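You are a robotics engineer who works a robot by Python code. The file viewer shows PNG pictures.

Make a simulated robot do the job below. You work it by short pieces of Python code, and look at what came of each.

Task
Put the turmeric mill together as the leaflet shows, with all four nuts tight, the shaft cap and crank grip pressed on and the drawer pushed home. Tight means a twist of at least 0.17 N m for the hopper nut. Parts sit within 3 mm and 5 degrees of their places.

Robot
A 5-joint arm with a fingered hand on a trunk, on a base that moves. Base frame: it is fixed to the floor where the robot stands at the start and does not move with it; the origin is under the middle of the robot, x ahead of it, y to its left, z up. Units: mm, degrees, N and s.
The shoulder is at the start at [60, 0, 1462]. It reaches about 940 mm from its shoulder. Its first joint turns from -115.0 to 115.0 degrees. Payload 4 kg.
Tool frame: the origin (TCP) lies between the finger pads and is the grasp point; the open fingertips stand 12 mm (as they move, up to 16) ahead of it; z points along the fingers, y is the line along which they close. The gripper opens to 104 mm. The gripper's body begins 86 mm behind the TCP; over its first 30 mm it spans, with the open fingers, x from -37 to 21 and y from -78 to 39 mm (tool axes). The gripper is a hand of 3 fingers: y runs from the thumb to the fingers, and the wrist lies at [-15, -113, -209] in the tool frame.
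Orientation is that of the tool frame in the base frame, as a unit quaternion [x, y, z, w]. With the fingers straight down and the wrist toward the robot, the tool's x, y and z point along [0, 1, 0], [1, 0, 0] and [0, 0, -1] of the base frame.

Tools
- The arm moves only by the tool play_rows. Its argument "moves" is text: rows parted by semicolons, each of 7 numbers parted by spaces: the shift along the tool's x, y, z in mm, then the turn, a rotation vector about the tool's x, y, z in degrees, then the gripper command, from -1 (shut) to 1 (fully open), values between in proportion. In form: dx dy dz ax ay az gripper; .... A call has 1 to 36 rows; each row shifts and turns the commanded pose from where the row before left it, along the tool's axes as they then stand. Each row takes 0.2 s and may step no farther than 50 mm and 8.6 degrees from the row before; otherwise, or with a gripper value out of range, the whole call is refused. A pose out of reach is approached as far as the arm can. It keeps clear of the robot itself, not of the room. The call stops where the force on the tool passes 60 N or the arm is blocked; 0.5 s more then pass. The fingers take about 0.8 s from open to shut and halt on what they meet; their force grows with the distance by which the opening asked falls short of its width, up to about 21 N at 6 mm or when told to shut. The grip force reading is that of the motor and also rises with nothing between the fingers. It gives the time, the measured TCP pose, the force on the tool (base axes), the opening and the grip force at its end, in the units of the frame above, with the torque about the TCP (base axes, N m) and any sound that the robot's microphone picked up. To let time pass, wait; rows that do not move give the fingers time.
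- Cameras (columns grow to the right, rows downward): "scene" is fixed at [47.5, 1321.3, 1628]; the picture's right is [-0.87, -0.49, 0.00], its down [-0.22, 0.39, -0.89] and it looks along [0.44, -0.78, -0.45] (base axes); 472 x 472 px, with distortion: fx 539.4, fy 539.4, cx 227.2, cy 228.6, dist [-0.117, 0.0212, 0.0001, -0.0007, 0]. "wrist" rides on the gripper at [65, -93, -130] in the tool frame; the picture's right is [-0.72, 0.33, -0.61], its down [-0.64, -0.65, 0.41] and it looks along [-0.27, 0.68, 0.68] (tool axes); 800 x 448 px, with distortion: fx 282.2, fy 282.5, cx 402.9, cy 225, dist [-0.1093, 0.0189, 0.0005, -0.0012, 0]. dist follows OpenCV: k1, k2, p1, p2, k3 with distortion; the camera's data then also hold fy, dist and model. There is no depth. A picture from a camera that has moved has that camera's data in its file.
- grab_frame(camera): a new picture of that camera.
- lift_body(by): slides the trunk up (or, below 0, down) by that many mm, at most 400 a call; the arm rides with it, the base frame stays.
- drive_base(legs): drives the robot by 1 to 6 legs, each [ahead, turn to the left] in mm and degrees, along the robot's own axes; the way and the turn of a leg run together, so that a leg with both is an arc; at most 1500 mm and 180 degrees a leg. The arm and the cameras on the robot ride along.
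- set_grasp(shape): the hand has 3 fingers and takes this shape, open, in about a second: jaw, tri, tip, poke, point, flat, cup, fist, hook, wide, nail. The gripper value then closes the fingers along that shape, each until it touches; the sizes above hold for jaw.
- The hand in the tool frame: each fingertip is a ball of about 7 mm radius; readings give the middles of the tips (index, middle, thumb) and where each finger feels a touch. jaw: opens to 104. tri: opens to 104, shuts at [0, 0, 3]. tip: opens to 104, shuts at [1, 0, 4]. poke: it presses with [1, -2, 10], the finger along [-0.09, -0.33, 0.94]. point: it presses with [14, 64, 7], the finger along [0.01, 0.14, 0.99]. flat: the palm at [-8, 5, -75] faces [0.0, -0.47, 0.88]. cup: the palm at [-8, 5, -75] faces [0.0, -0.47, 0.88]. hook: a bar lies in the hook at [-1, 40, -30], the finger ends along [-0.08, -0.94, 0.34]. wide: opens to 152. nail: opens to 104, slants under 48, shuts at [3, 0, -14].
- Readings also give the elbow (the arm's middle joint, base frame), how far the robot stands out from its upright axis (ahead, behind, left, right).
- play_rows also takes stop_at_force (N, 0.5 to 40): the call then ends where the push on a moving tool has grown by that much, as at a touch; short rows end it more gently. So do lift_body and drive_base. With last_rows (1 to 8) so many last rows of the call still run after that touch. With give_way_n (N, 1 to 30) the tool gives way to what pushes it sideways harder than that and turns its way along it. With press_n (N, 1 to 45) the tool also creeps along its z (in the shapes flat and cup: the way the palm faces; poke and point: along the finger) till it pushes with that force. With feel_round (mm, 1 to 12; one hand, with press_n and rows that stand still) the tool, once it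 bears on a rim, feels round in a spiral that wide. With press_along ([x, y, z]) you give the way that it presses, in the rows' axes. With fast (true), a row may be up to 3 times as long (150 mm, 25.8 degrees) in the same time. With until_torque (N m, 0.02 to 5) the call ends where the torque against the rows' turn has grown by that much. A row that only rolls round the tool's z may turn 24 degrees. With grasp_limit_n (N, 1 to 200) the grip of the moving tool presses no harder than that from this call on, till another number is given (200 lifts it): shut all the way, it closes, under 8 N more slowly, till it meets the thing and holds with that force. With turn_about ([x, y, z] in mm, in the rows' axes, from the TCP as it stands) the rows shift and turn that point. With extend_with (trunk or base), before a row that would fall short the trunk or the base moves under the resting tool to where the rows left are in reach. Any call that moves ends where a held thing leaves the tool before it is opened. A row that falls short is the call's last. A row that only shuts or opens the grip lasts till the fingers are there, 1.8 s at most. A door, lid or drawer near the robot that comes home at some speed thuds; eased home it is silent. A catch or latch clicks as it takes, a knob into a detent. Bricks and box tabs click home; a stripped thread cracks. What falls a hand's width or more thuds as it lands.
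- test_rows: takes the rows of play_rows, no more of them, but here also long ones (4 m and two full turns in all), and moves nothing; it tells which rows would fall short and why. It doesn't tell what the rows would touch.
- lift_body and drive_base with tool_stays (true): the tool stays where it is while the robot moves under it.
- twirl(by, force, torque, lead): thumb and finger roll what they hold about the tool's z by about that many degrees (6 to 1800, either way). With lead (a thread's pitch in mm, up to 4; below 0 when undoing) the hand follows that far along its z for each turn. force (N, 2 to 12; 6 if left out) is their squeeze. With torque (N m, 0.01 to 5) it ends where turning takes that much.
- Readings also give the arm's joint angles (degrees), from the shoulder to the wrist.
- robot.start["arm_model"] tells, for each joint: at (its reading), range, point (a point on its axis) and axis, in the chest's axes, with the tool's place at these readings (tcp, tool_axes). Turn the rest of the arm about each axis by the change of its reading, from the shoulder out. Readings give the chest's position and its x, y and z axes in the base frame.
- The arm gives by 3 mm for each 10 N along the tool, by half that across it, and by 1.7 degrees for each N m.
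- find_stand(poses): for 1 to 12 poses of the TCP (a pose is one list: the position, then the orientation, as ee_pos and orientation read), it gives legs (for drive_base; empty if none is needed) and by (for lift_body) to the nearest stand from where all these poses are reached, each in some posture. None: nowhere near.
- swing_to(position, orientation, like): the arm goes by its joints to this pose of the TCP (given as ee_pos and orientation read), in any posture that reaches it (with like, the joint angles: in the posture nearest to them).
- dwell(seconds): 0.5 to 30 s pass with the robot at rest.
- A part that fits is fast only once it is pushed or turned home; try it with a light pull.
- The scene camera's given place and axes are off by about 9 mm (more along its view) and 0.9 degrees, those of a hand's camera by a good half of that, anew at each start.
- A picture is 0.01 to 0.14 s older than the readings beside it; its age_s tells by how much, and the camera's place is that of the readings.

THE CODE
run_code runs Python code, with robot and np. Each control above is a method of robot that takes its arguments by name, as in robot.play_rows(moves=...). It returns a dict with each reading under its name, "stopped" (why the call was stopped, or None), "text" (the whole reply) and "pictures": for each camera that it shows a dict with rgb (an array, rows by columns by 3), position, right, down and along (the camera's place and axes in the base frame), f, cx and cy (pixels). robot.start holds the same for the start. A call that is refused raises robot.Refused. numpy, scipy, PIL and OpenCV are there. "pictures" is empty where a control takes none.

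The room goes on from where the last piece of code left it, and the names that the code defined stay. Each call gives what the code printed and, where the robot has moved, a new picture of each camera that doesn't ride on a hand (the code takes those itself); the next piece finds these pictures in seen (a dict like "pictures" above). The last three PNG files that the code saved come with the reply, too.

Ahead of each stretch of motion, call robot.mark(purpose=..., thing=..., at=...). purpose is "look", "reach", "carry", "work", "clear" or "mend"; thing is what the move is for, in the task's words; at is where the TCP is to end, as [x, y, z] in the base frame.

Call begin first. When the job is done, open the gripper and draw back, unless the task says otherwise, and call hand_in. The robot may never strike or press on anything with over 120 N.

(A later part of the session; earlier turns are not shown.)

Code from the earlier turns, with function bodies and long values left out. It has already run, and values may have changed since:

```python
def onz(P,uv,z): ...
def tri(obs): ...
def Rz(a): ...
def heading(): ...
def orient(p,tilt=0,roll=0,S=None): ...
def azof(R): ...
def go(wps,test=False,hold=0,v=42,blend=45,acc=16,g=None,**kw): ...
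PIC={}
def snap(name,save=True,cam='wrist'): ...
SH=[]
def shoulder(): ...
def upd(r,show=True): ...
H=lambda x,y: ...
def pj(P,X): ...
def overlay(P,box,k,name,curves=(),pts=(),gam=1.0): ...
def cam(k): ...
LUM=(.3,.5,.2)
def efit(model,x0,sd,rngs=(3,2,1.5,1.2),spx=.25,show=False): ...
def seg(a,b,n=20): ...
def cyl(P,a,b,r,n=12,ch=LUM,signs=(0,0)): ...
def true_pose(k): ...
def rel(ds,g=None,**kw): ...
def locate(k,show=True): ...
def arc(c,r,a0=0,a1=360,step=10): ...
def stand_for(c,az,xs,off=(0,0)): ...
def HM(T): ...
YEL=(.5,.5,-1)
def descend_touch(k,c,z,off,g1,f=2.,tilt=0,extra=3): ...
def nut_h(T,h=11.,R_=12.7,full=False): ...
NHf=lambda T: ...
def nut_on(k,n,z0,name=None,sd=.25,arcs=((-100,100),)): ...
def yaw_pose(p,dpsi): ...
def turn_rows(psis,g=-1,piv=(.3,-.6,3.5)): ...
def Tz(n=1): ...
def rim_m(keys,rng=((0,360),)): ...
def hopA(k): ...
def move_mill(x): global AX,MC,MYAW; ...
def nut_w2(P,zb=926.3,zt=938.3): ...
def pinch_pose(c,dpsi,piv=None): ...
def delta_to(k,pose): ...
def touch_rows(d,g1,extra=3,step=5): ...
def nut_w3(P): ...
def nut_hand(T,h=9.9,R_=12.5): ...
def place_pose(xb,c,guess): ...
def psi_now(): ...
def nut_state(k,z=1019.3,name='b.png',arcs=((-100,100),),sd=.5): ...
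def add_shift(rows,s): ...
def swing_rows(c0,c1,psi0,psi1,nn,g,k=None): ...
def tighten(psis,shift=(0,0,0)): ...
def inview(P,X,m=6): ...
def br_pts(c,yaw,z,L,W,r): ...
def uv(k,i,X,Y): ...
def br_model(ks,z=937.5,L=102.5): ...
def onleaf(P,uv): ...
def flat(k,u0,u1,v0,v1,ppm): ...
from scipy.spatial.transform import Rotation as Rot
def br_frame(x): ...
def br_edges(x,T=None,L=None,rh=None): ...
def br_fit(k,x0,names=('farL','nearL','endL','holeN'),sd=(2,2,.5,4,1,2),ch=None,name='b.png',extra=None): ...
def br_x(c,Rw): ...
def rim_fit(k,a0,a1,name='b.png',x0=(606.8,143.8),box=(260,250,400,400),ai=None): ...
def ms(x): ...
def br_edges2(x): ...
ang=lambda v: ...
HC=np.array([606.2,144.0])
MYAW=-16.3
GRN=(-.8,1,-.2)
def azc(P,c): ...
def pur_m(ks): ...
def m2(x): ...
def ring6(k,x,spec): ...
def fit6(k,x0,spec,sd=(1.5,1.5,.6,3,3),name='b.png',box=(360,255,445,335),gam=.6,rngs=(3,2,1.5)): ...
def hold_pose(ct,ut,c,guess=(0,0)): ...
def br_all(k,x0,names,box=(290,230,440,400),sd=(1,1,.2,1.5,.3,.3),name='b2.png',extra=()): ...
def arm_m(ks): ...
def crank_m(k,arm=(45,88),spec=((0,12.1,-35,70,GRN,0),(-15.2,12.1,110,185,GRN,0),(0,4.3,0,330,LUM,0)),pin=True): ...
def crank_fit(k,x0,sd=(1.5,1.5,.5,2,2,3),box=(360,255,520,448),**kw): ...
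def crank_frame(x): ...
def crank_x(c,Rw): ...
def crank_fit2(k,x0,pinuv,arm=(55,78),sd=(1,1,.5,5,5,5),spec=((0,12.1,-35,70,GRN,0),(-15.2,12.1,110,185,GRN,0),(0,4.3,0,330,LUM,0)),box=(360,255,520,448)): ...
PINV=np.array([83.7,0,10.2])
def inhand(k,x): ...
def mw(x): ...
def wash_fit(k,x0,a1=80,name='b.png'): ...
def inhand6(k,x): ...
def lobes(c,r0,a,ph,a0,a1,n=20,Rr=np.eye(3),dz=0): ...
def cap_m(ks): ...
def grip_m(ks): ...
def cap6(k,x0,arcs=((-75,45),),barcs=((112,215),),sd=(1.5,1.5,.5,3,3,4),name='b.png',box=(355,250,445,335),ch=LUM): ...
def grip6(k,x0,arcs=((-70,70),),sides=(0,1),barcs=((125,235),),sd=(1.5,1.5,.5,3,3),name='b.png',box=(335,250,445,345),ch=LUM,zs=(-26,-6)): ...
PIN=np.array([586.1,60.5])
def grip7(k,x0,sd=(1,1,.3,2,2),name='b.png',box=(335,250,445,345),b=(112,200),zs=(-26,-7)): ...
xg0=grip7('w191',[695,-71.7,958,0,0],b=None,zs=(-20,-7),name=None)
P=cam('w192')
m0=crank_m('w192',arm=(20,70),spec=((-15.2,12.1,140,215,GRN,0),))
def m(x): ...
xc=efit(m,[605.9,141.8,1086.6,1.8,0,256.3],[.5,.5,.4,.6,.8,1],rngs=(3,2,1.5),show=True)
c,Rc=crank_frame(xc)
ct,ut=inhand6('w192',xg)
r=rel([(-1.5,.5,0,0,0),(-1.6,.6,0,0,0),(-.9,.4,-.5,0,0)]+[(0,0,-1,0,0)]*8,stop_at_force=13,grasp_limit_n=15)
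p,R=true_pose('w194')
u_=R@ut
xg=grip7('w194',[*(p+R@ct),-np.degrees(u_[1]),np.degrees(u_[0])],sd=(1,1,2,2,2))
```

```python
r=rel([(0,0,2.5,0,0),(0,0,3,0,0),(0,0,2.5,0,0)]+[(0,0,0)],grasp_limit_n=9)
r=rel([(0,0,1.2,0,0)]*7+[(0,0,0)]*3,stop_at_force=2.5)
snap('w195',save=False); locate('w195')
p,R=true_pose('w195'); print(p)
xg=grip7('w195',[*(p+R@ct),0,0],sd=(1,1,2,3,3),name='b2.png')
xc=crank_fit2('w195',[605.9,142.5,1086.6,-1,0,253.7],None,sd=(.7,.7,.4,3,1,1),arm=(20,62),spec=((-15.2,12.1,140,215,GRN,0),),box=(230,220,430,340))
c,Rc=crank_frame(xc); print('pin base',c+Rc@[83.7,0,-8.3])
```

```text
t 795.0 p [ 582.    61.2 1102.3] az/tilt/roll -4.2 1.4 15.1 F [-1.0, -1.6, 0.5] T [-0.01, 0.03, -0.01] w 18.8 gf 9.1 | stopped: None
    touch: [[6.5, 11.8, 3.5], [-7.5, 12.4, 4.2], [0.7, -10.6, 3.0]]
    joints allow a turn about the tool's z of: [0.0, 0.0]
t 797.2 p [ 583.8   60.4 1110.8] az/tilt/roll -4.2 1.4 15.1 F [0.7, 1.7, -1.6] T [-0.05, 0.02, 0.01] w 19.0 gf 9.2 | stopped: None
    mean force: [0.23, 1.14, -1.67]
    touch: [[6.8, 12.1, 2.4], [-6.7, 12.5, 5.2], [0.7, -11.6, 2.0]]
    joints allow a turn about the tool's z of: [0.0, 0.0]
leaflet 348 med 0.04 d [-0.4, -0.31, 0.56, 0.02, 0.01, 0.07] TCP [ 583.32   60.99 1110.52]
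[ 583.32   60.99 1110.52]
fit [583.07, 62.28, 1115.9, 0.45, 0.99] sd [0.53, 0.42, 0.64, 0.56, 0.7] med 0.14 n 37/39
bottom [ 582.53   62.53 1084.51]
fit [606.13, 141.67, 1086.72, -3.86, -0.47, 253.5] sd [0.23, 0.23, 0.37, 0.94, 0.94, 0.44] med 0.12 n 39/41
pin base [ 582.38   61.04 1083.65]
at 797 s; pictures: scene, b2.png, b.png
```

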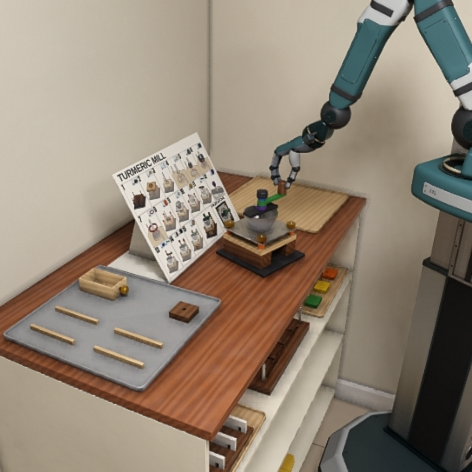

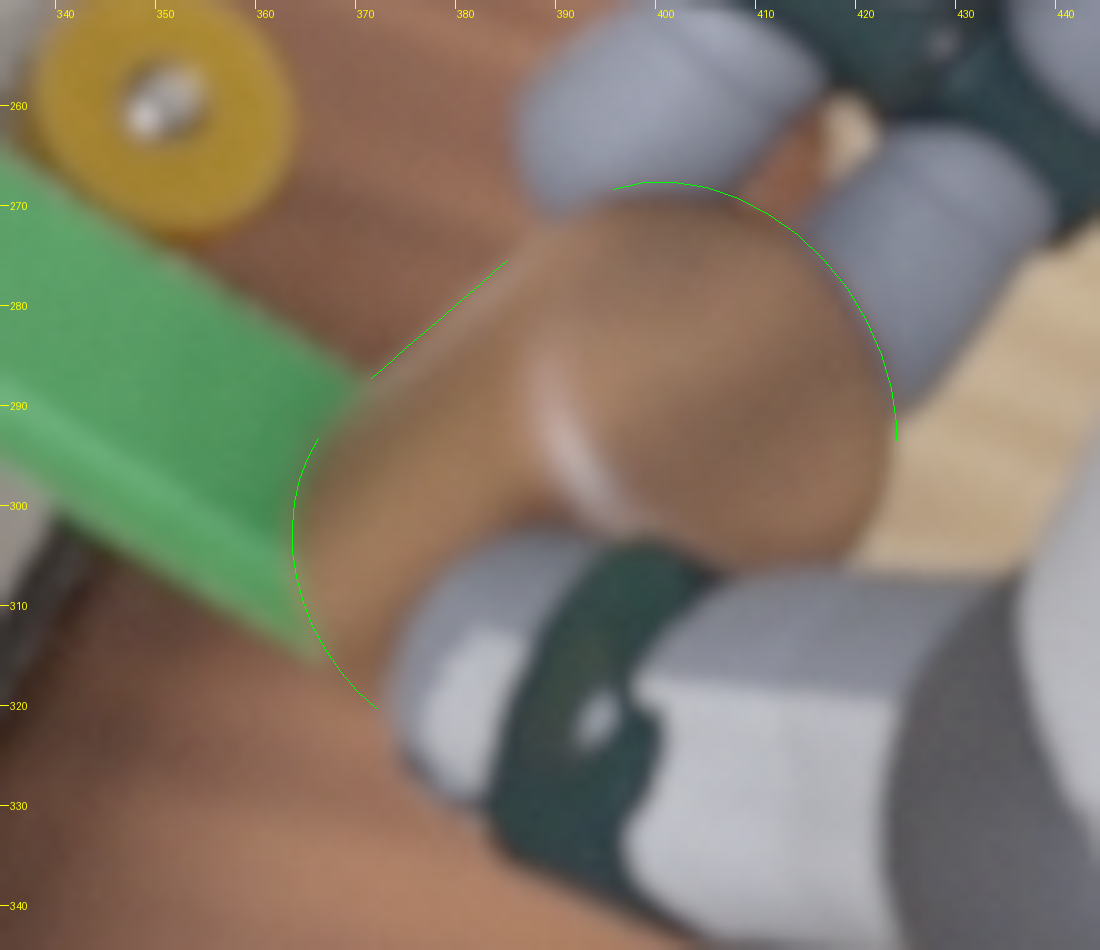

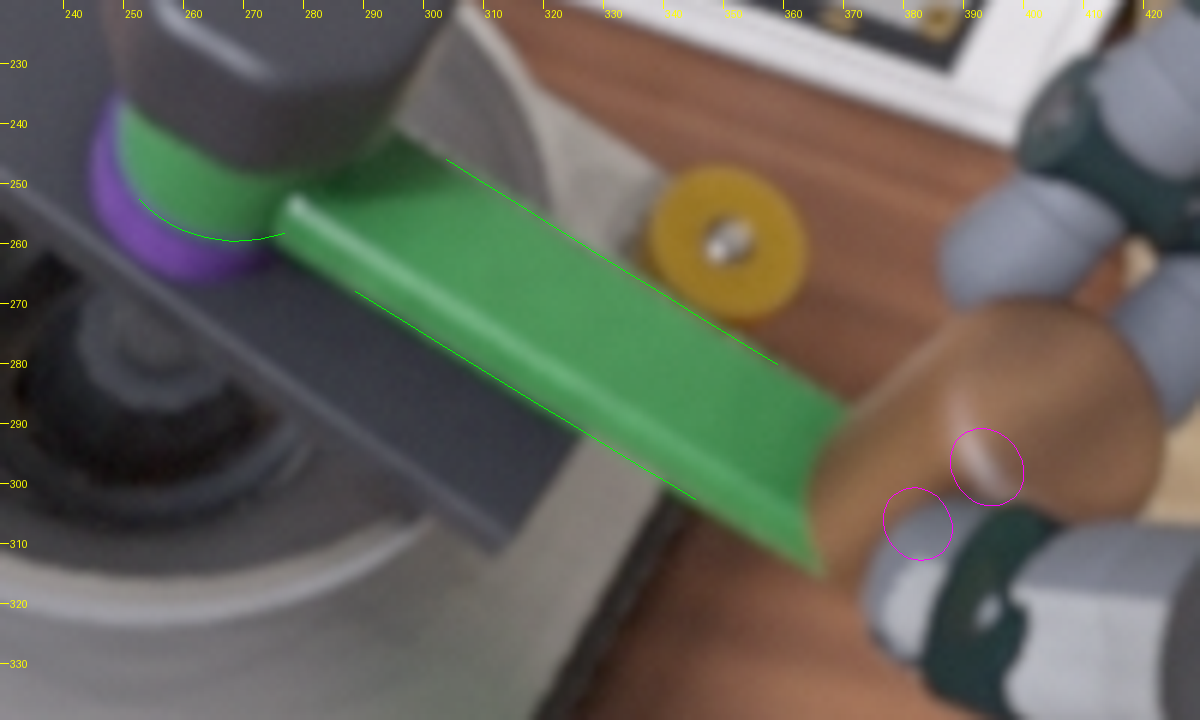

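```python
robot.mark(purpose='clear',thing='crank grip',at=[575,70,1150])
r=rel([(0,0,-3,0,0,-1),(0,0,-3,0,0,-1),(0,0,-1.7,0,0,-1),(0,0,0,0,0,-.3),(0,0,3,0,0,-.22),(0,0,12,0,-1,-.2),(-2,2,18,-.4,-4,-.2),(-6,8,14,-.5,-5,-.2)])
snap('w196'); locate('w196')
xc=crank_fit2('w196',[605.9,141.8,1086.6,2,0,253.7],None,sd=(.7,.7,.4,2,1,1.5),arm=(22,58),spec=((-15.2,12.1,140,215,GRN,0),),box=(200,230,400,380))
c,Rc=crank_frame(xc); print('pin base',c+Rc@[83.7,0,-8.3])
xg=grip7('w196',[*(c+Rc@[83.7,0,23.5]),2.5,0],sd=(1,1,1,2,2),name='b2.png',box=(300,270,410,365))
```

```text
t 800.2 p [ 575.4   70.9 1149.8] az/tilt/roll -2.0 0.8 5.5 F [0.1, 0.1, 0.0] T [0.03, -0.02, 0.01] w 40.9 gf 0.0 | stopped: None
    joints allow a turn about the tool's z of: [0.0, 0.0]
leaflet 395 med 0.04 d [-0.16, -0.15, 0.98, -0.03, -0.05, 0.03] TCP [ 575.15   71.26 1150.64]
fit [605.52, 141.46, 1086.61, 0.41, 0.1, 253.4] sd [0.24, 0.24, 0.37, 1.03, 0.95, 0.54] med 0.12 n 41/41
pin base [ 581.6    61.3  1077.79]
fit [580.77, 60.89, 1109.54, 4.04, -2.91] sd [0.48, 0.4, 0.71, 0.59, 0.63] med 0.11 n 34/39
bottom [ 582.35   63.1  1078.26]
at 800 s; pictures: scene, w196.png, b.png, b2.png
```

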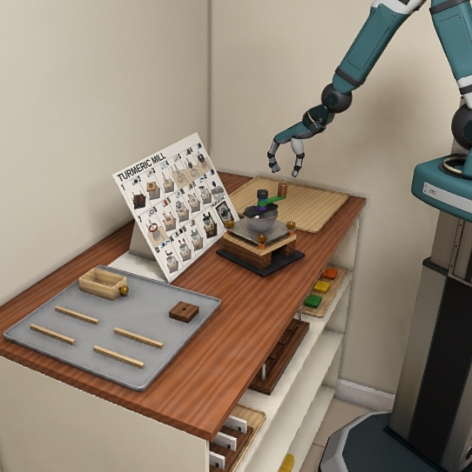

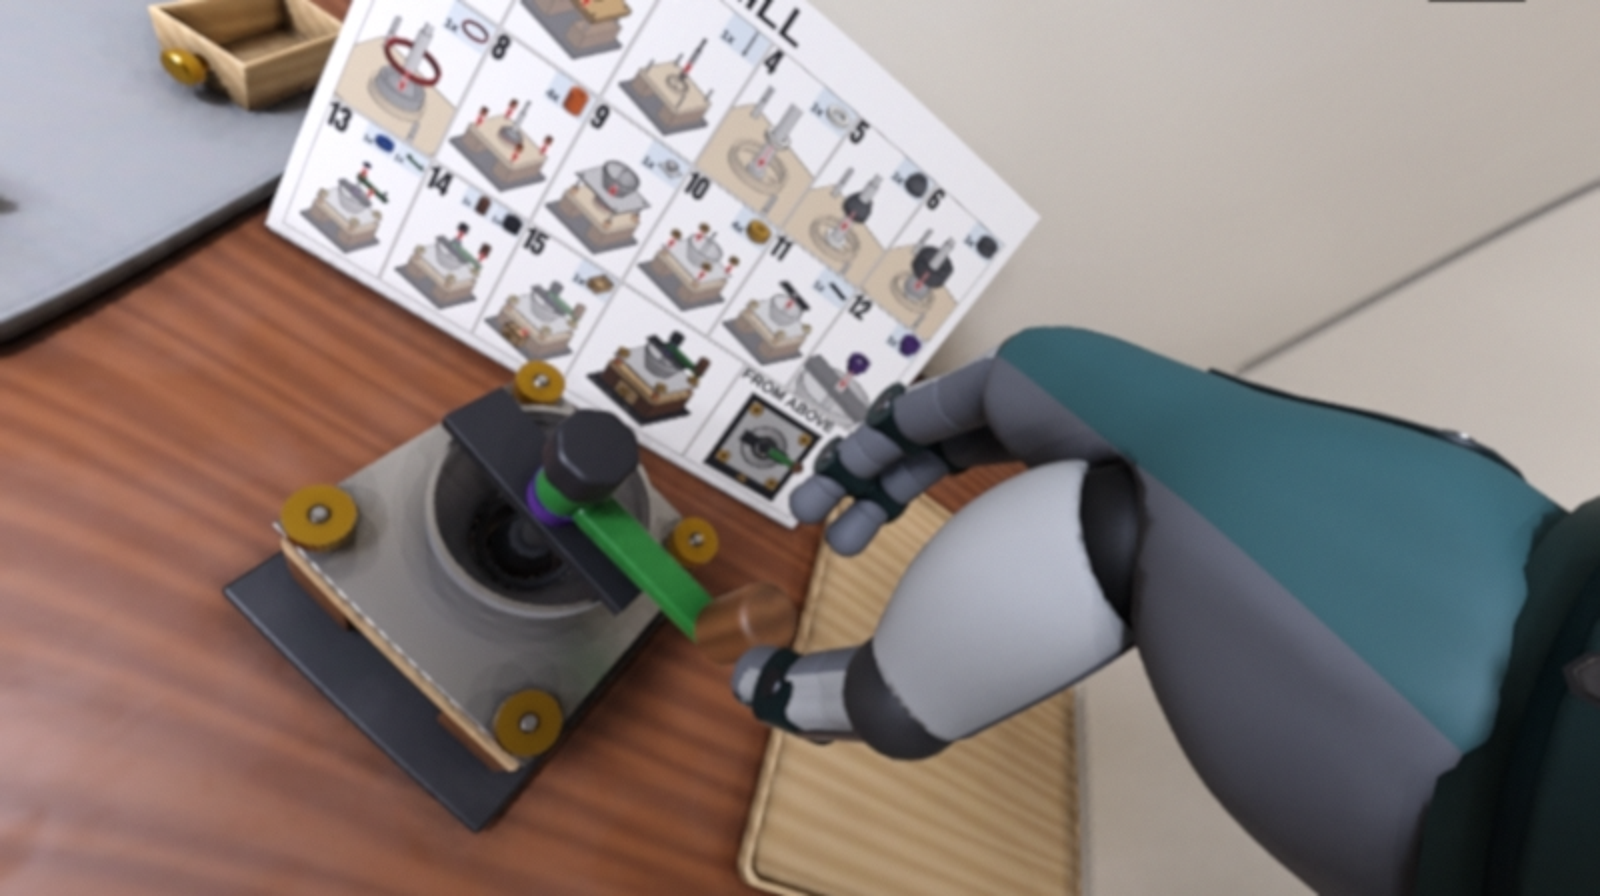

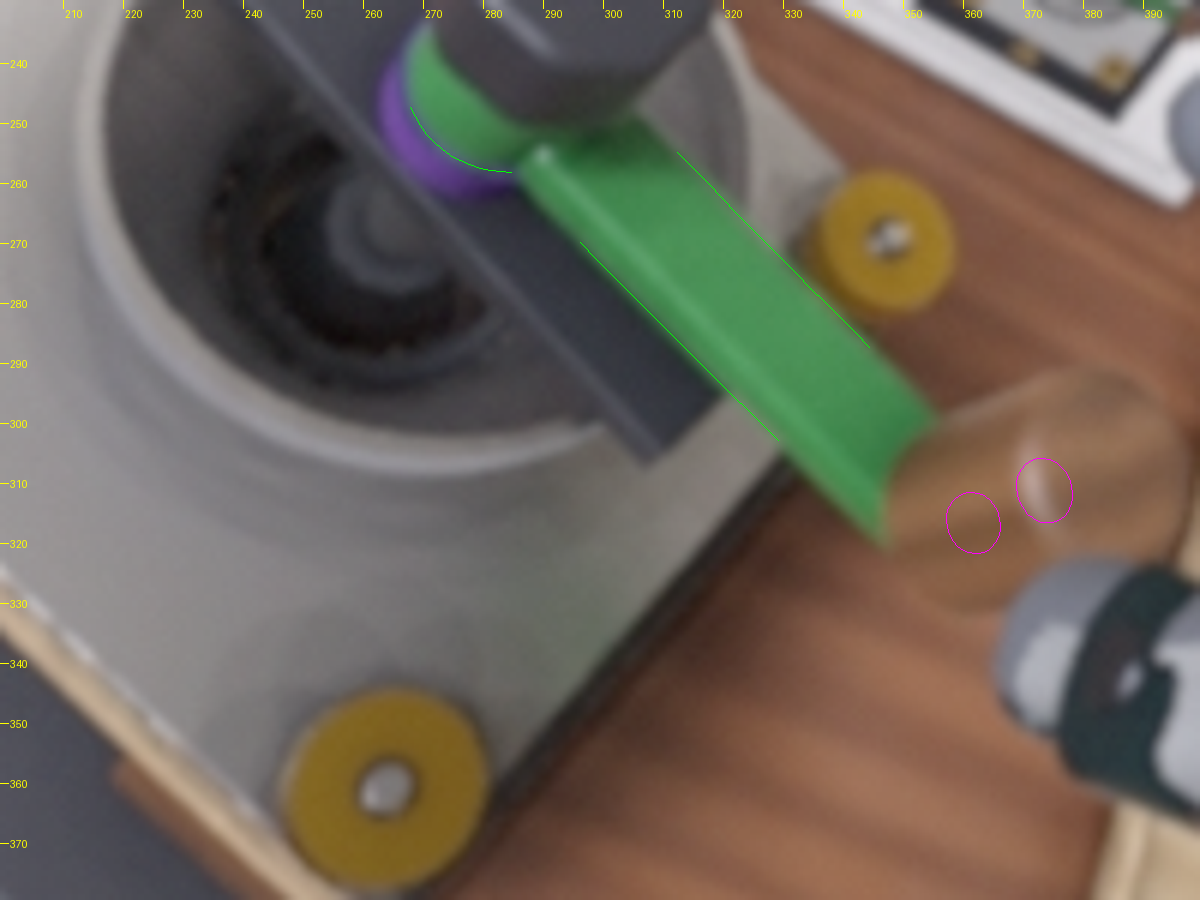

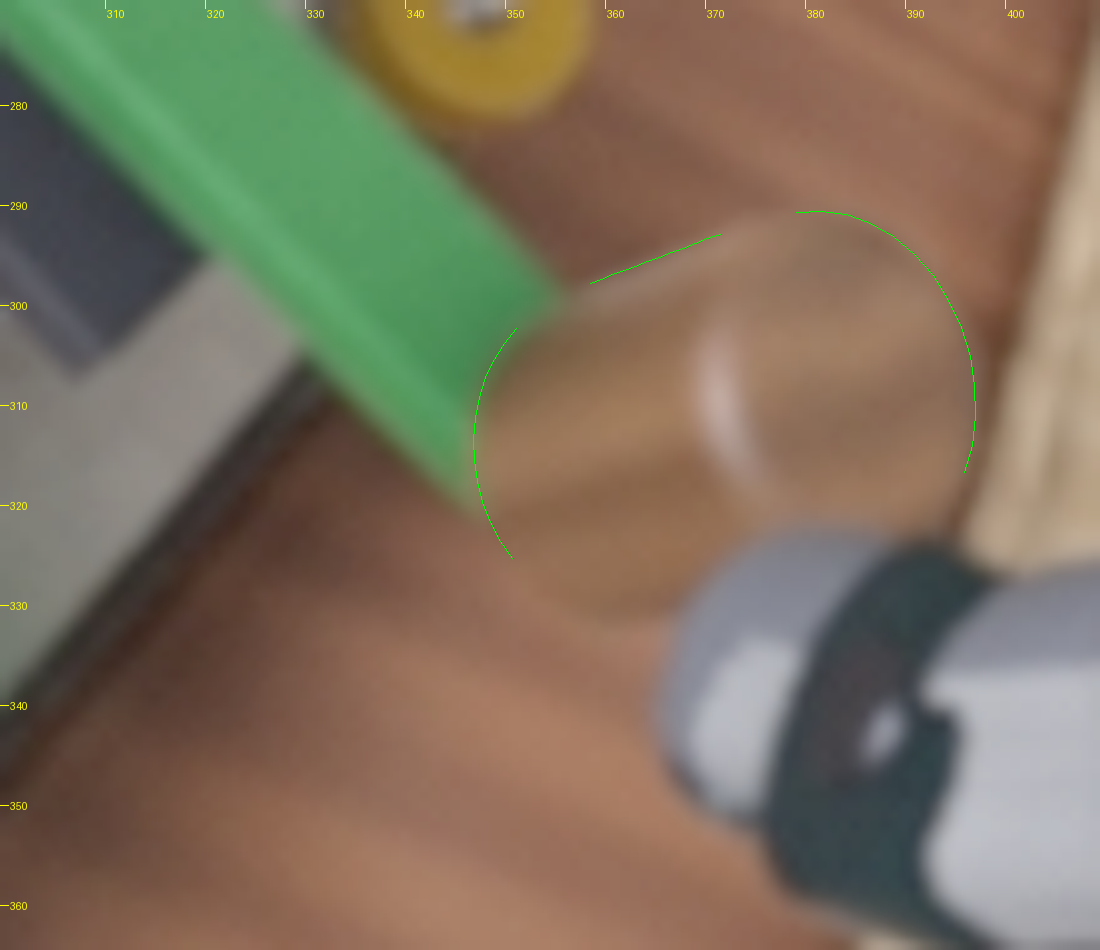

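```python
S=shoulder(); h=heading(); print(S,h)
Rr=orient(S+[500,0,-400],15,0); print(Rr.round(2))
sg=1 if Rr[0,2]>0 else -1; print('forward tilt sign',sg)
for rad in (340,380,420,460):
  for tl in (15,27):
    a_=np.radians(h-106); p_=np.array([S[0]+rad*np.cos(a_),S[1]+rad*np.sin(a_),950])
    print(rad,tl,end=' '); 
    try: go([(p_[0],p_[1],1100,sg*tl,0,-.2),(*p_,sg*tl,0,-.2)],test=True,v=48,acc=48)
    except Exception as e: print(e)
P=cam('w71'); u=pj(P,np.array([830,503,950.])); print(u,P['position'])
overlay(PIC['w71'],(max(0,u[0]-110),max(0,u[1]-80),u[0]+110,u[1]+90),6,'b.png',gam=.8)
```

```text
[ 123.24   69.81 1343.19] 65.99562432575567
[[ 0.03  0.97  0.26]
 [ 1.   -0.03 -0.01]
 [ 0.    0.26 -0.97]]
forward tilt sign 1
340 15 10 rows: would fall short: row 3, 4, 5, 6, 7 (row 3: joint 3 at its end (1 is at the shoulder); short by 41.0 mm and 5.0 degrees; another posture of the arm reaches the last pose; with extend_with the robot looks for a place from which the rows are in reach)
fingertips at the last pose, as now bent (base frame): [[410.0, -162.0, 956.0], [397.0, -174.0, 956.0], [363.0, -131.0, 942.0]]
340 27 10 rows: would fall short: row 2, 3, 4, 5, 6, 7, 8, 9, 10 (row 2: joint 3 at its end (1 is at the shoulder); short by 8.0 mm and 1.0 degrees; another posture of the arm reaches the last pose; with extend_with the robot looks for a place from which the rows are in reach)
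fingertips at the last pose, as now bent (base frame): [[409.0, -161.0, 962.0], [396.0, -173.0, 961.0], [365.0, -133.0, 937.0]]
380 15 10 rows: would fall short: row 3, 4, 5, 6 (row 3: joint 3 at its end (1 is at the shoulder); short by 23.0 mm and 3.0 degrees; another posture of the arm reaches the last pose; with extend_with the robot looks for a place from which the rows are in reach)
fingertips at the last pose, as now bent (base frame): [[440.0, -187.0, 956.0], [428.0, -200.0, 956.0], [393.0, -157.0, 942.0]]
380 27 10 rows: would fall short: row 3, 4, 5, 6, 7, 8, 9 (row 3: joint 3 at its end (1 is at the shoulder); short by 43.0 mm and 7.0 degrees; another posture of the arm reaches the last pose; with extend_with the robot looks for a place from which the rows are in reach)
fingertips at the last pose, as now bent (base frame): [[440.0, -186.0, 962.0], [427.0, -199.0, 961.0], [396.0, -159.0, 937.0]]
420 15 11 rows: would fall short: row 4, 5 (row 4: joint 3 at its end (1 is at the shoulder); short by 10.0 mm and 2.0 degrees; another posture of the arm reaches the last pose; with extend_with the robot looks for a place from which the rows are in reach)
fingertips at the last pose, as now bent (base frame): [[471.0, -213.0, 956.0], [458.0, -226.0, 956.0], [424.0, -183.0, 942.0]]
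420 27 11 rows: would fall short: row 3, 4, 5, 6, 7 (row 3: joint 3 at its end (1 is at the shoulder); short by 10.0 mm and 2.0 degrees; another posture of the arm reaches the last pose; with extend_with the robot looks for a place from which the rows are in reach)
fingertips at the last pose, as now bent (base frame): [[470.0, -212.0, 962.0], [458.0, -225.0, 961.0], [426.0, -184.0, 937.0]]
460 15 11 rows: every row is in reach
fingertips at the last pose, as now bent (base frame): [[502.0, -238.0, 956.0], [489.0, -251.0, 956.0], [454.0, -208.0, 942.0]]
460 27 11 rows: would fall short: row 5 (row 5: joint 3 at its end (1 is at the shoulder); short by 33.0 mm and 5.0 degrees; another posture of the arm reaches the last pose; with extend_with the robot looks for a place from which the rows are in reach)
fingertips at the last pose, as now bent (base frame): [[501.0, -237.0, 962.0], [488.0, -250.0, 961.0], [457.0, -210.0, 937.0]]
[325.57 254.17] [ 737.31  521.7  1104.71]
at 800 s; pictures: scene, b.png
```

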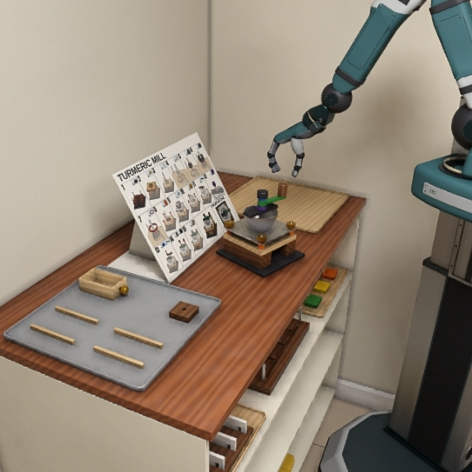

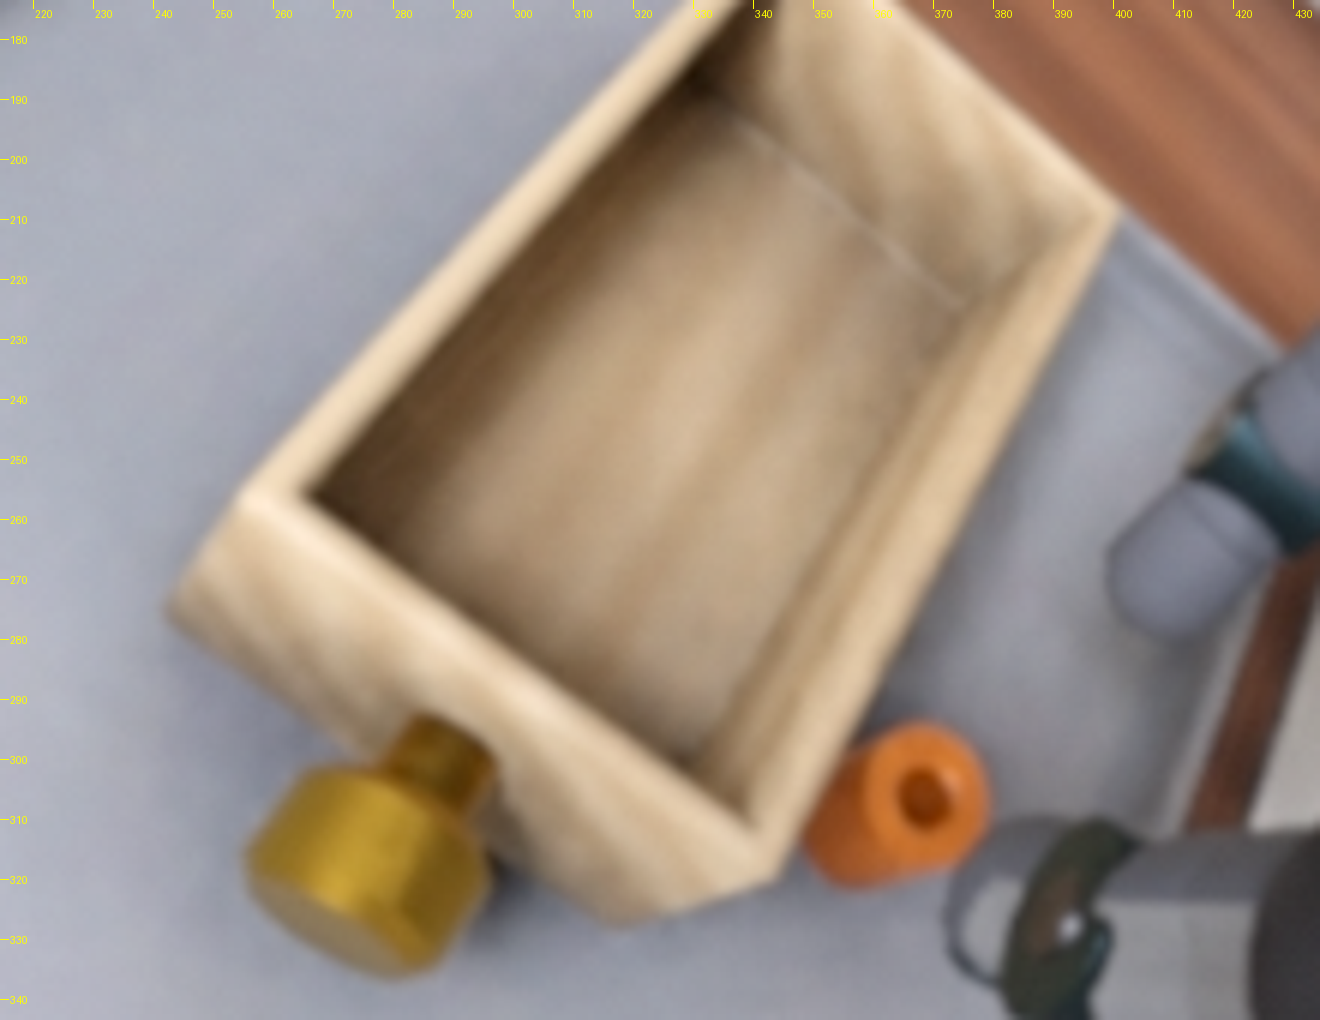

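```python
def dr_frame(x):
    "x: top-front-centre (3), tilt x,y, yaw"
    return np.array(x[:3]),Rz(x[5])@Rot.from_euler('xy',x[3:5],degrees=True).as_matrix()
DIM=dict(W=56.5,L=98.,H=34.5,T=4.,KL=19.,KR=10.,KZ=17.)
def dr_E(x,D=None):
    D=DIM if D is None else D; c,Rr=dr_frame(x); F=lambda X:np.array(X)@Rr.T+c; w,L,Hh,T=D['W']/2,D['L'],D['H'],D['T']
    t=np.radians(np.linspace(0,360,25)); K=lambda s,a0,a1,r_=None:F(np.c_[-s+0*t[:13],(D['KR'] if r_ is None else r_)*np.cos(np.radians(np.linspace(a0,a1,13))),-D['KZ']+(D['KR'] if r_ is None else r_)*np.sin(np.radians(np.linspace(a0,a1,13)))])
    return dict(lt=F(seg([4,w,0],[L-4,w,0],20)),lb=F(seg([4,w,-Hh],[L-4,w,-Hh],20)),rt=F(seg([4,-w,0],[L-4,-w,0],20)),rb=F(seg([4,-w,-Hh],[L-4,-w,-Hh],20)),bt=F(seg([L,w-3,0],[L,-w+3,0],14)),
      fbl=F(seg([0,w-2,-Hh],[0,12,-Hh],7)),flv=F(seg([0,w,-3],[0,w,-Hh+3],8)),frv=F(seg([0,-w,-3],[0,-w,-Hh+3],8)),fi=F(seg([T,w-T-2,0],[T,-w+T+2,0],14)),li=F(seg([T+3,w-T,0],[L-T-3,w-T,0],16)),
      kf=K(D['KL'],200,340),kall=K(D['KL'],0,360),blv=F(seg([L,w,-3],[L,w,-Hh+3],8)),
      top=F([[0,w,0],[L,w,0],[L,-w,0],[0,-w,0],[0,w,0]]),bot=F([[0,w,-Hh],[L,w,-Hh],[L,-w,-Hh],[0,-w,-Hh],[0,w,-Hh]]))
keys=['W','L','H','T','KL','KR','KZ']
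def m(x):
    D=dict(zip(keys,x[4:])); E=dr_E([x[0],x[1],x[2],0,0,x[3]],D); P=cam('w71'); P2=cam('w168')
    return [(P,E[k_],0,ch) for k_,ch in [('lt',YEL),('rt',YEL),('bt',LUM),('fbl',YEL),('flv',YEL),('frv',YEL),('fi',LUM),('li',LUM),('kf',YEL)]]+[(P2,E[k_],0,ch) for k_,ch in [('lt',YEL),('flv',YEL),('fi',LUM)]]+[(P2,E['rb'][:12],0,LUM)]
xd=efit(m,[798,500.3,961,4,*[DIM[k_] for k_ in keys]],[3,3,1.5,2,2,3,2,1,2,1,1.5],rngs=(6,4,3,2,1.5),show=True)
overlay(PIC['w71'],(220,155,420,345),6,'b.png',[pj(cam('w71'),X) for P_,X,_,_ in m(xd)[:9]],gam=.8)
D=dict(zip(keys,xd[4:])); E=dr_E([*xd[:3],0,0,xd[3]],D)
overlay(PIC['w168'],(85,65,195,155),10,'b2.png',[pj(cam('w168'),X) for P_,X,_,_ in m(xd)[9:]]+[(pj(cam('w168'),E['kall']),1)],gam=.8)
```

```text
fit [797.13, 502.67, 959.83, 3.69, 58.12, 100.73, 33.57, 4.07, 19.6, 7.85, 16.13] sd [0.07, 0.05, 0.11, 0.05, 0.09, 0.14, 0.22, 0.06, 0.27, 0.46, 1.06] med 0.19 n 161/174
at 800 s; pictures: b.png, b2.png
```

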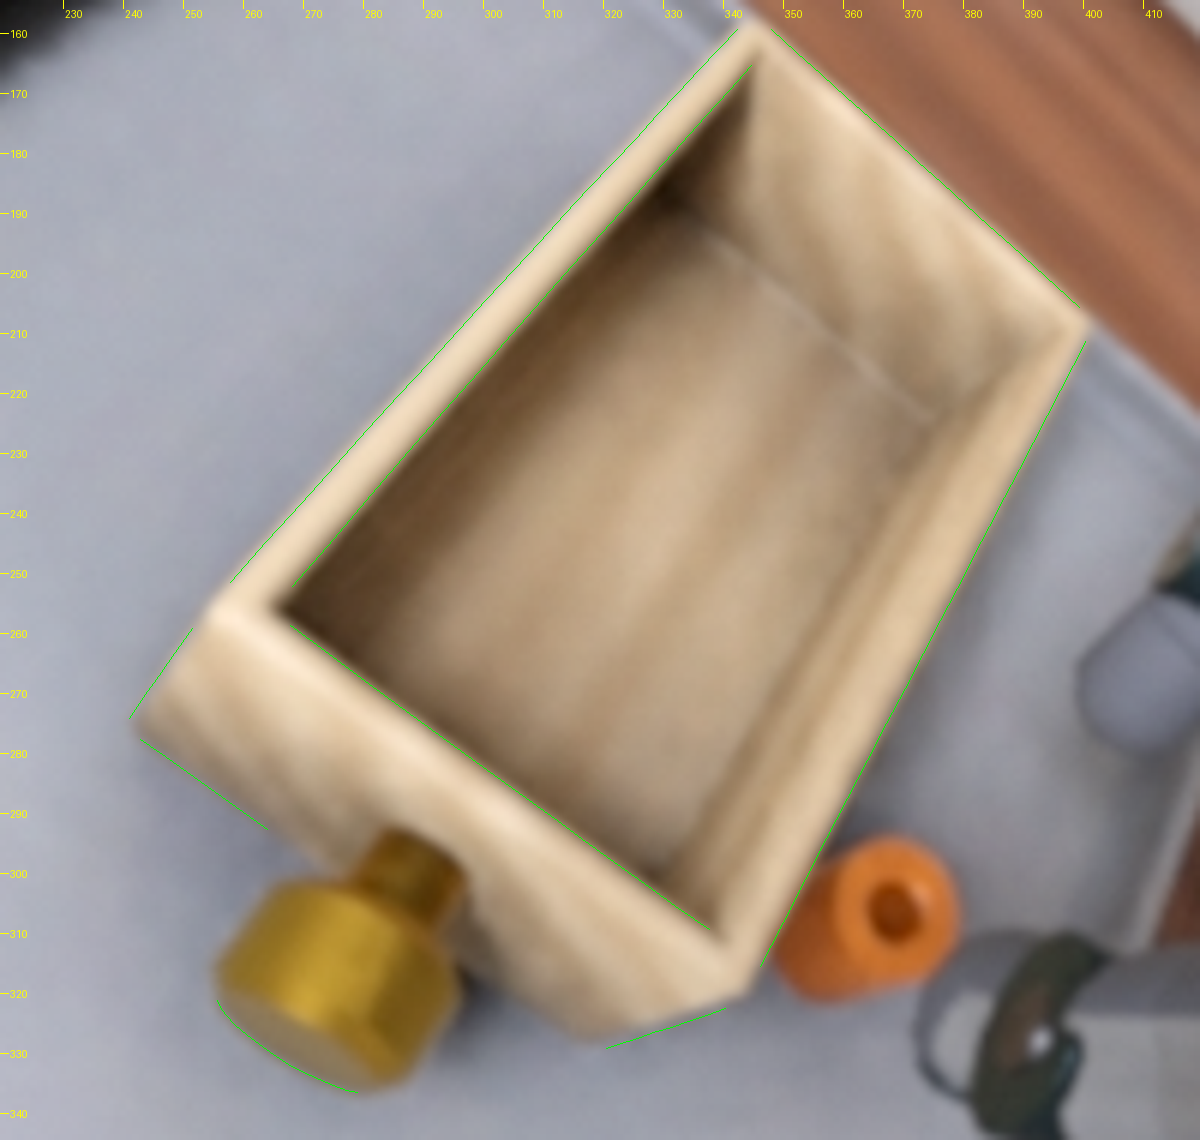

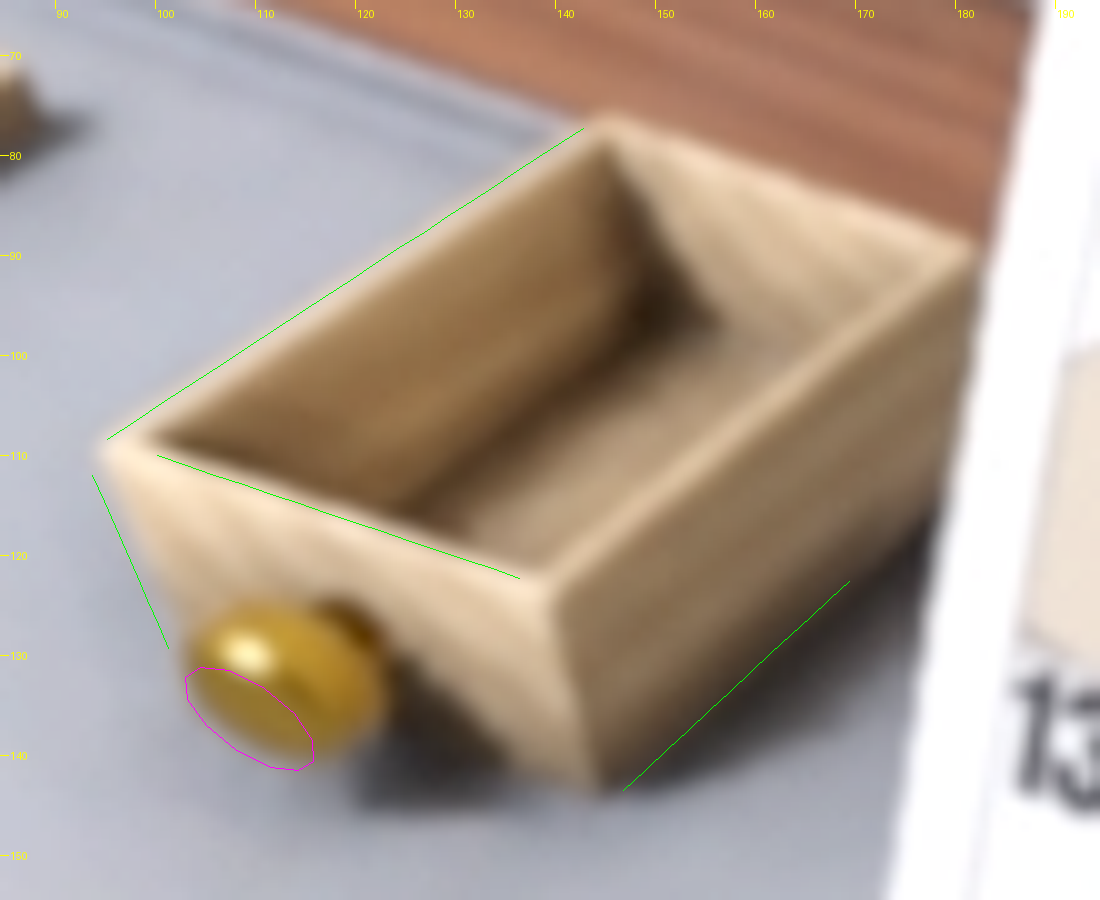

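```python
DIM=dict(W=57.8,L=100.5,H=33.6,T=4.,KL=19.,KR=8.5,KZ=16.5)
ud=lambda a:np.array([np.cos(np.radians(a)),np.sin(np.radians(a))])
DF=np.array([797.1,502.7]); DY=3.7
pm=DF-7.5*ud(DY)
y1=stand_for(pm,DY,42); y2=stand_for(HC-180*ud(MYAW),MYAW,42); print(y1,y2)
S0_=shoulder(); h0=heading(); c0=S0_[:2]-60*ud(h0); hf=88.5; c1=np.array([42,y1])-60*ud(hf); dv=c1-c0; ch_=np.degrees(np.arctan2(dv[1],dv[0])); h1=2*ch_-hf
turn=hf-h1; Larc=np.linalg.norm(dv)*np.radians(abs(turn))/2/np.sin(np.radians(abs(turn))/2)
legs=[[0,round(h1-h0,2)],[round(Larc,1),round(turn,2)]]; print(c0,c1,legs)
robot.mark(purpose='reach',thing='drawer',at=[789,502,952])
r=upd(robot.drive_base(legs=legs)); SH.clear()
print(r['robot x, y, heading'],shoulder())
snap('w197'); locate('w197')
```

```text
438.70827084721367 293.22001198635934
[98.83 14.99] [ 40.43 378.73] [[0, np.float64(43.75)], [np.float64(370.5), np.float64(-21.24)]]
t 804.6 p [ 461.7  613.1 1150.4] az/tilt/roll 20.1 0.6 5.1 F [0.5, -0.3, 0.0] T [0.05, 0.0, 0.01] w 40.9 gf 0.2 | stopped: None
[42.8, 379.9, 88.4] [  43.05  440.44 1343.26]
leaflet 83 med 0.07 d [0.33, 0.49, -0.03, 0.0, -0.02, 0.09] TCP [ 460.9   614.08 1149.52]
at 805 s; pictures: scene, w197.png
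```

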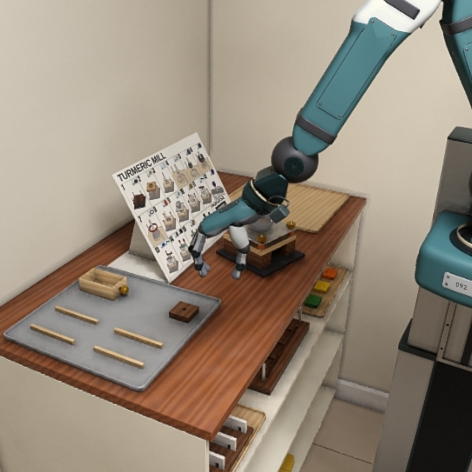

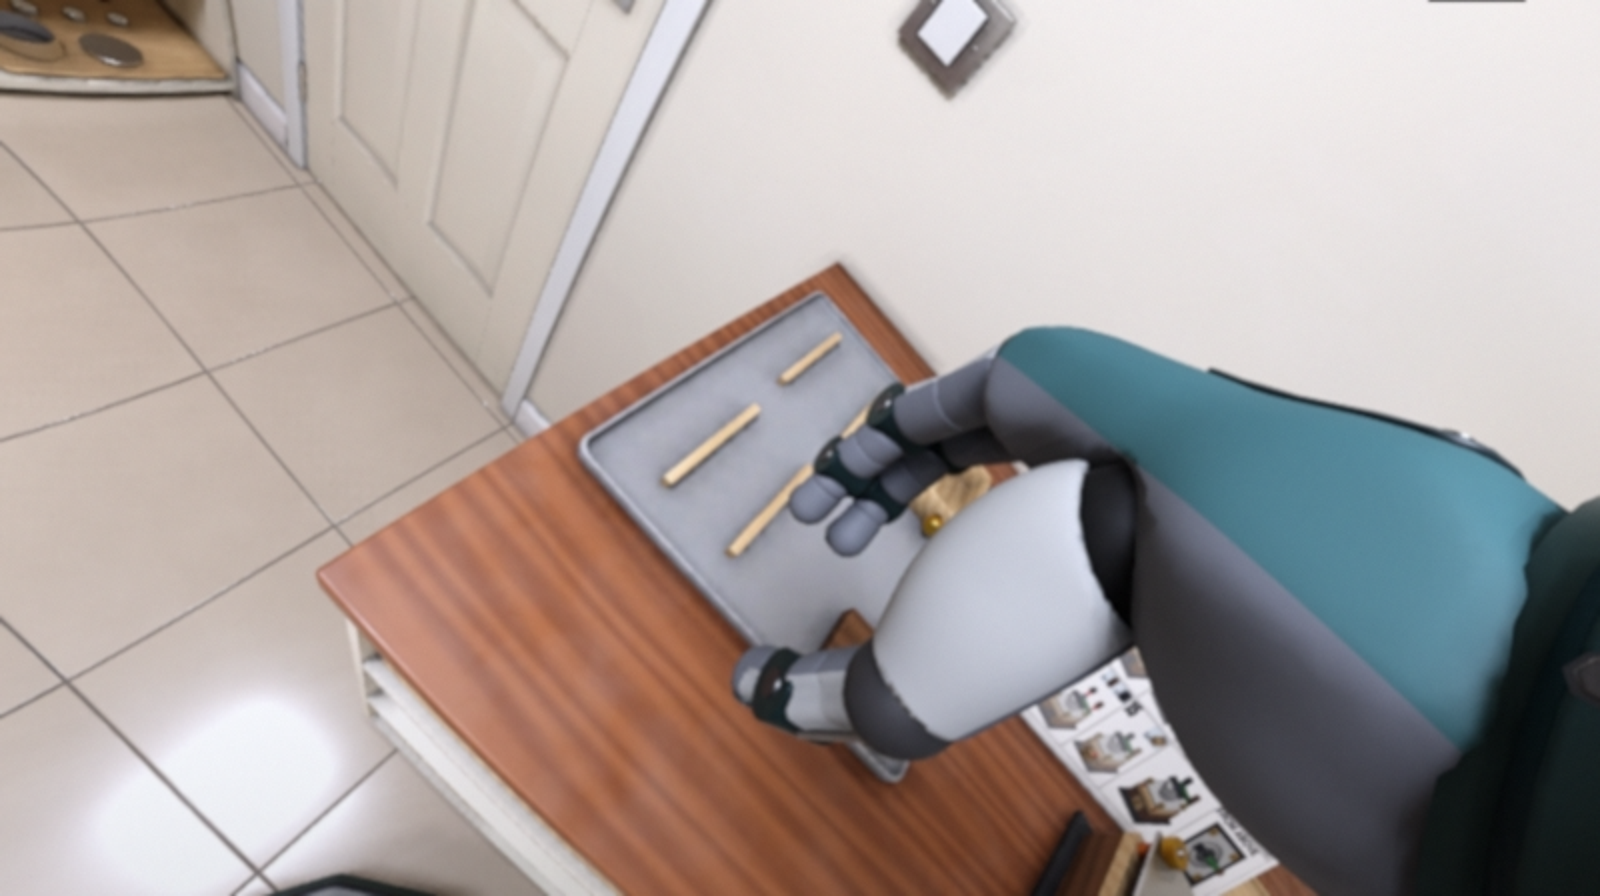

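```python
TL=15; PVD=np.array([0,0.,3.4])
def dpose(c,tl=TL,ro=0):
    p=np.array(c,float)
    for _ in range(3): p=np.array(c)-orient(p,tl,ro)@PVD
    return np.array([*p,tl,ro])
q2=dpose([*pm,948.7]); q=dpose([*pm,948.7+42]); print(q2,azof(orient(q2[:3],0,0)))
wps=[(640,545,1095,8,0,-.15),(775,503,1020,TL,0,-.13),(*q,-.13)]
go(wps+[(*q2,-.13)],test=True)
r=go(wps,v=44,acc=14)
snap('w198'); locate('w198')
```

```text
[788.74 502.16 951.98  15.     0.  ] 3.5727965656967786
13 rows: every row is in reach
fingertips at the last pose, as now bent (base frame): [[815.0, 515.0, 955.0], [815.0, 497.0, 954.0], [761.0, 502.0, 941.0]]
t 807.7 p [788.1 502.8 992.8] az/tilt/roll 3.7 15.0 0.0 F [0.4, -0.8, -0.5] T [-0.04, -0.02, -0.01] w 44.4 gf 0.1 | stopped: None
    joints allow a turn about the tool's z of: [0.0, 0.0]
leaflet 10 med 0.19 d [0.92, 0.65, 0.6, -0.03, -0.03, 0.05] TCP [788.55 503.52 993.48]
at 808 s; pictures: scene, w198.png
```

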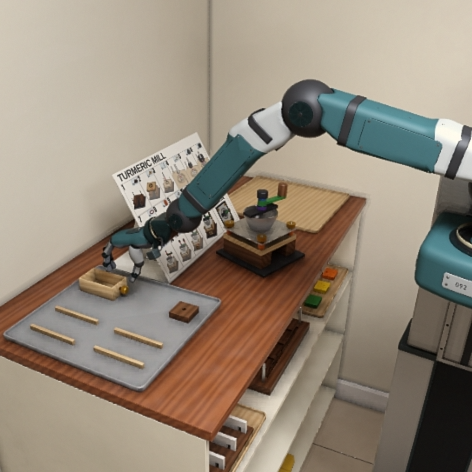

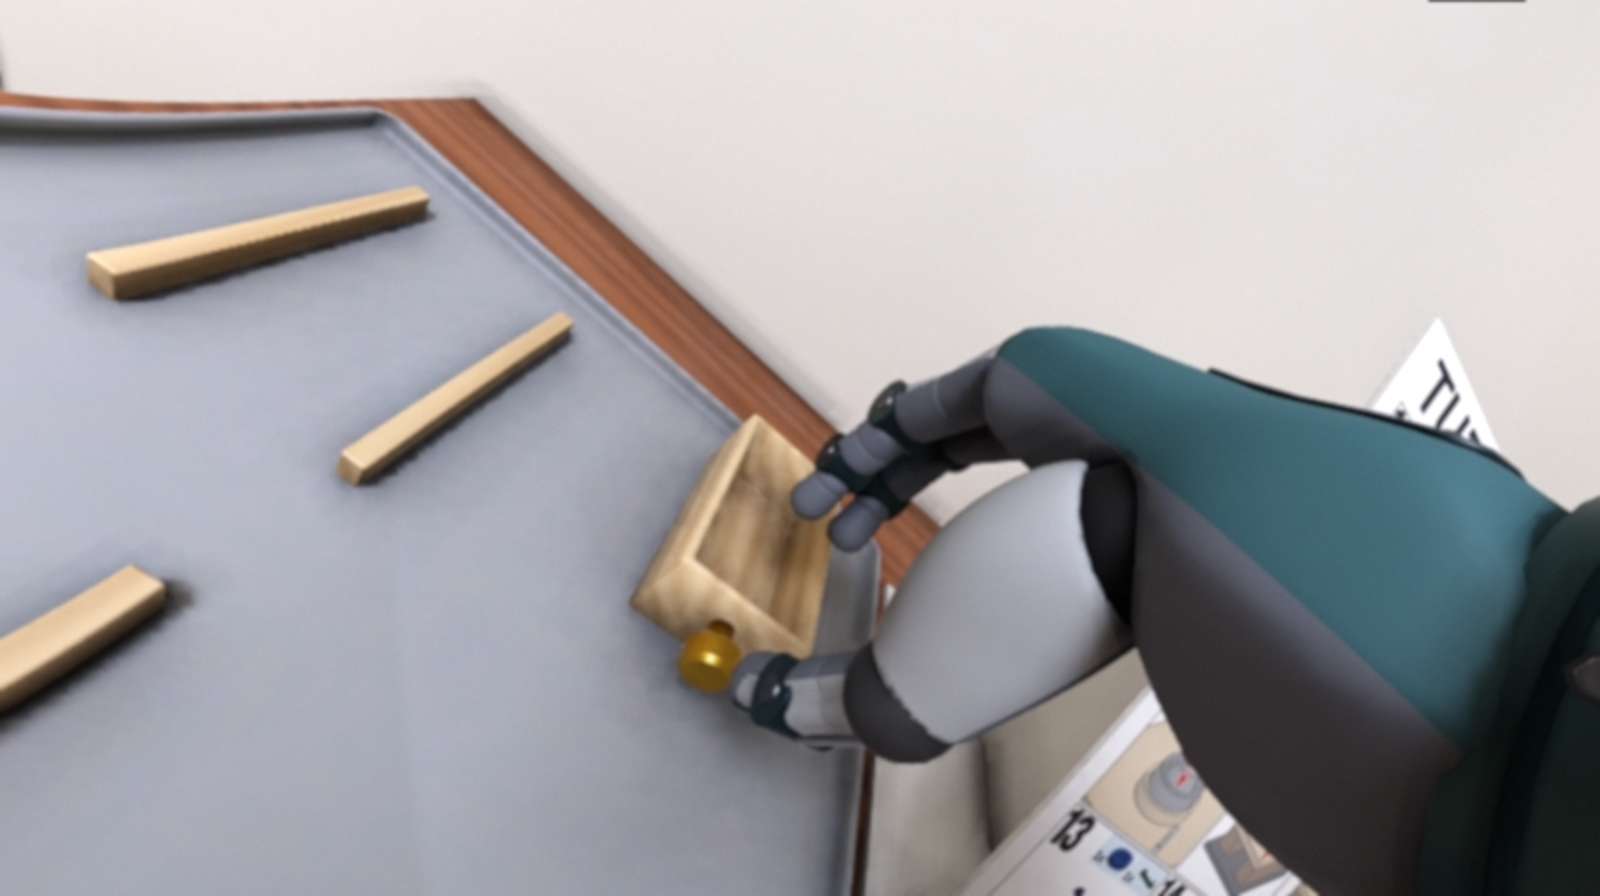

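```python
def dr_fit(k,x0,edges,sd=(2,2,.5,.1,.1,1.5),name='b.png',box=(300,195,430,355),kk=7,rngs=(4,3,2,1.5)):
    P=cam(k)
    def m(x):
        E=dr_E(x); return [(P,E[e_][s_],0,ch) for e_,s_,ch in edges]
    x=efit(m,x0,list(sd),rngs=rngs,show=True); E=dr_E(x)
    if name: overlay(PIC[k],box,kk,name,[pj(P,X) for _,X,_,_ in m(x)]+[(pj(P,E['kall']),1)],gam=.8)
    return x
A=slice(None)
ED=[('lb',slice(0,12),YEL),('lt',slice(10,20),YEL),('li',A,LUM),('bt',slice(0,5),LUM),('fbl',A,YEL),('fi',A,LUM),('rt',slice(0,9),YEL)]
xd=dr_fit('w198',[*DF,960,0,0,DY],ED)
```

```text
fit [797.52, 502.35, 960.53, -0.09, -0.2, 3.93] sd [0.2, 0.14, 0.2, 0.09, 0.08, 0.13] med 0.20 n 68/73
at 808 s; pictures: b.png
```

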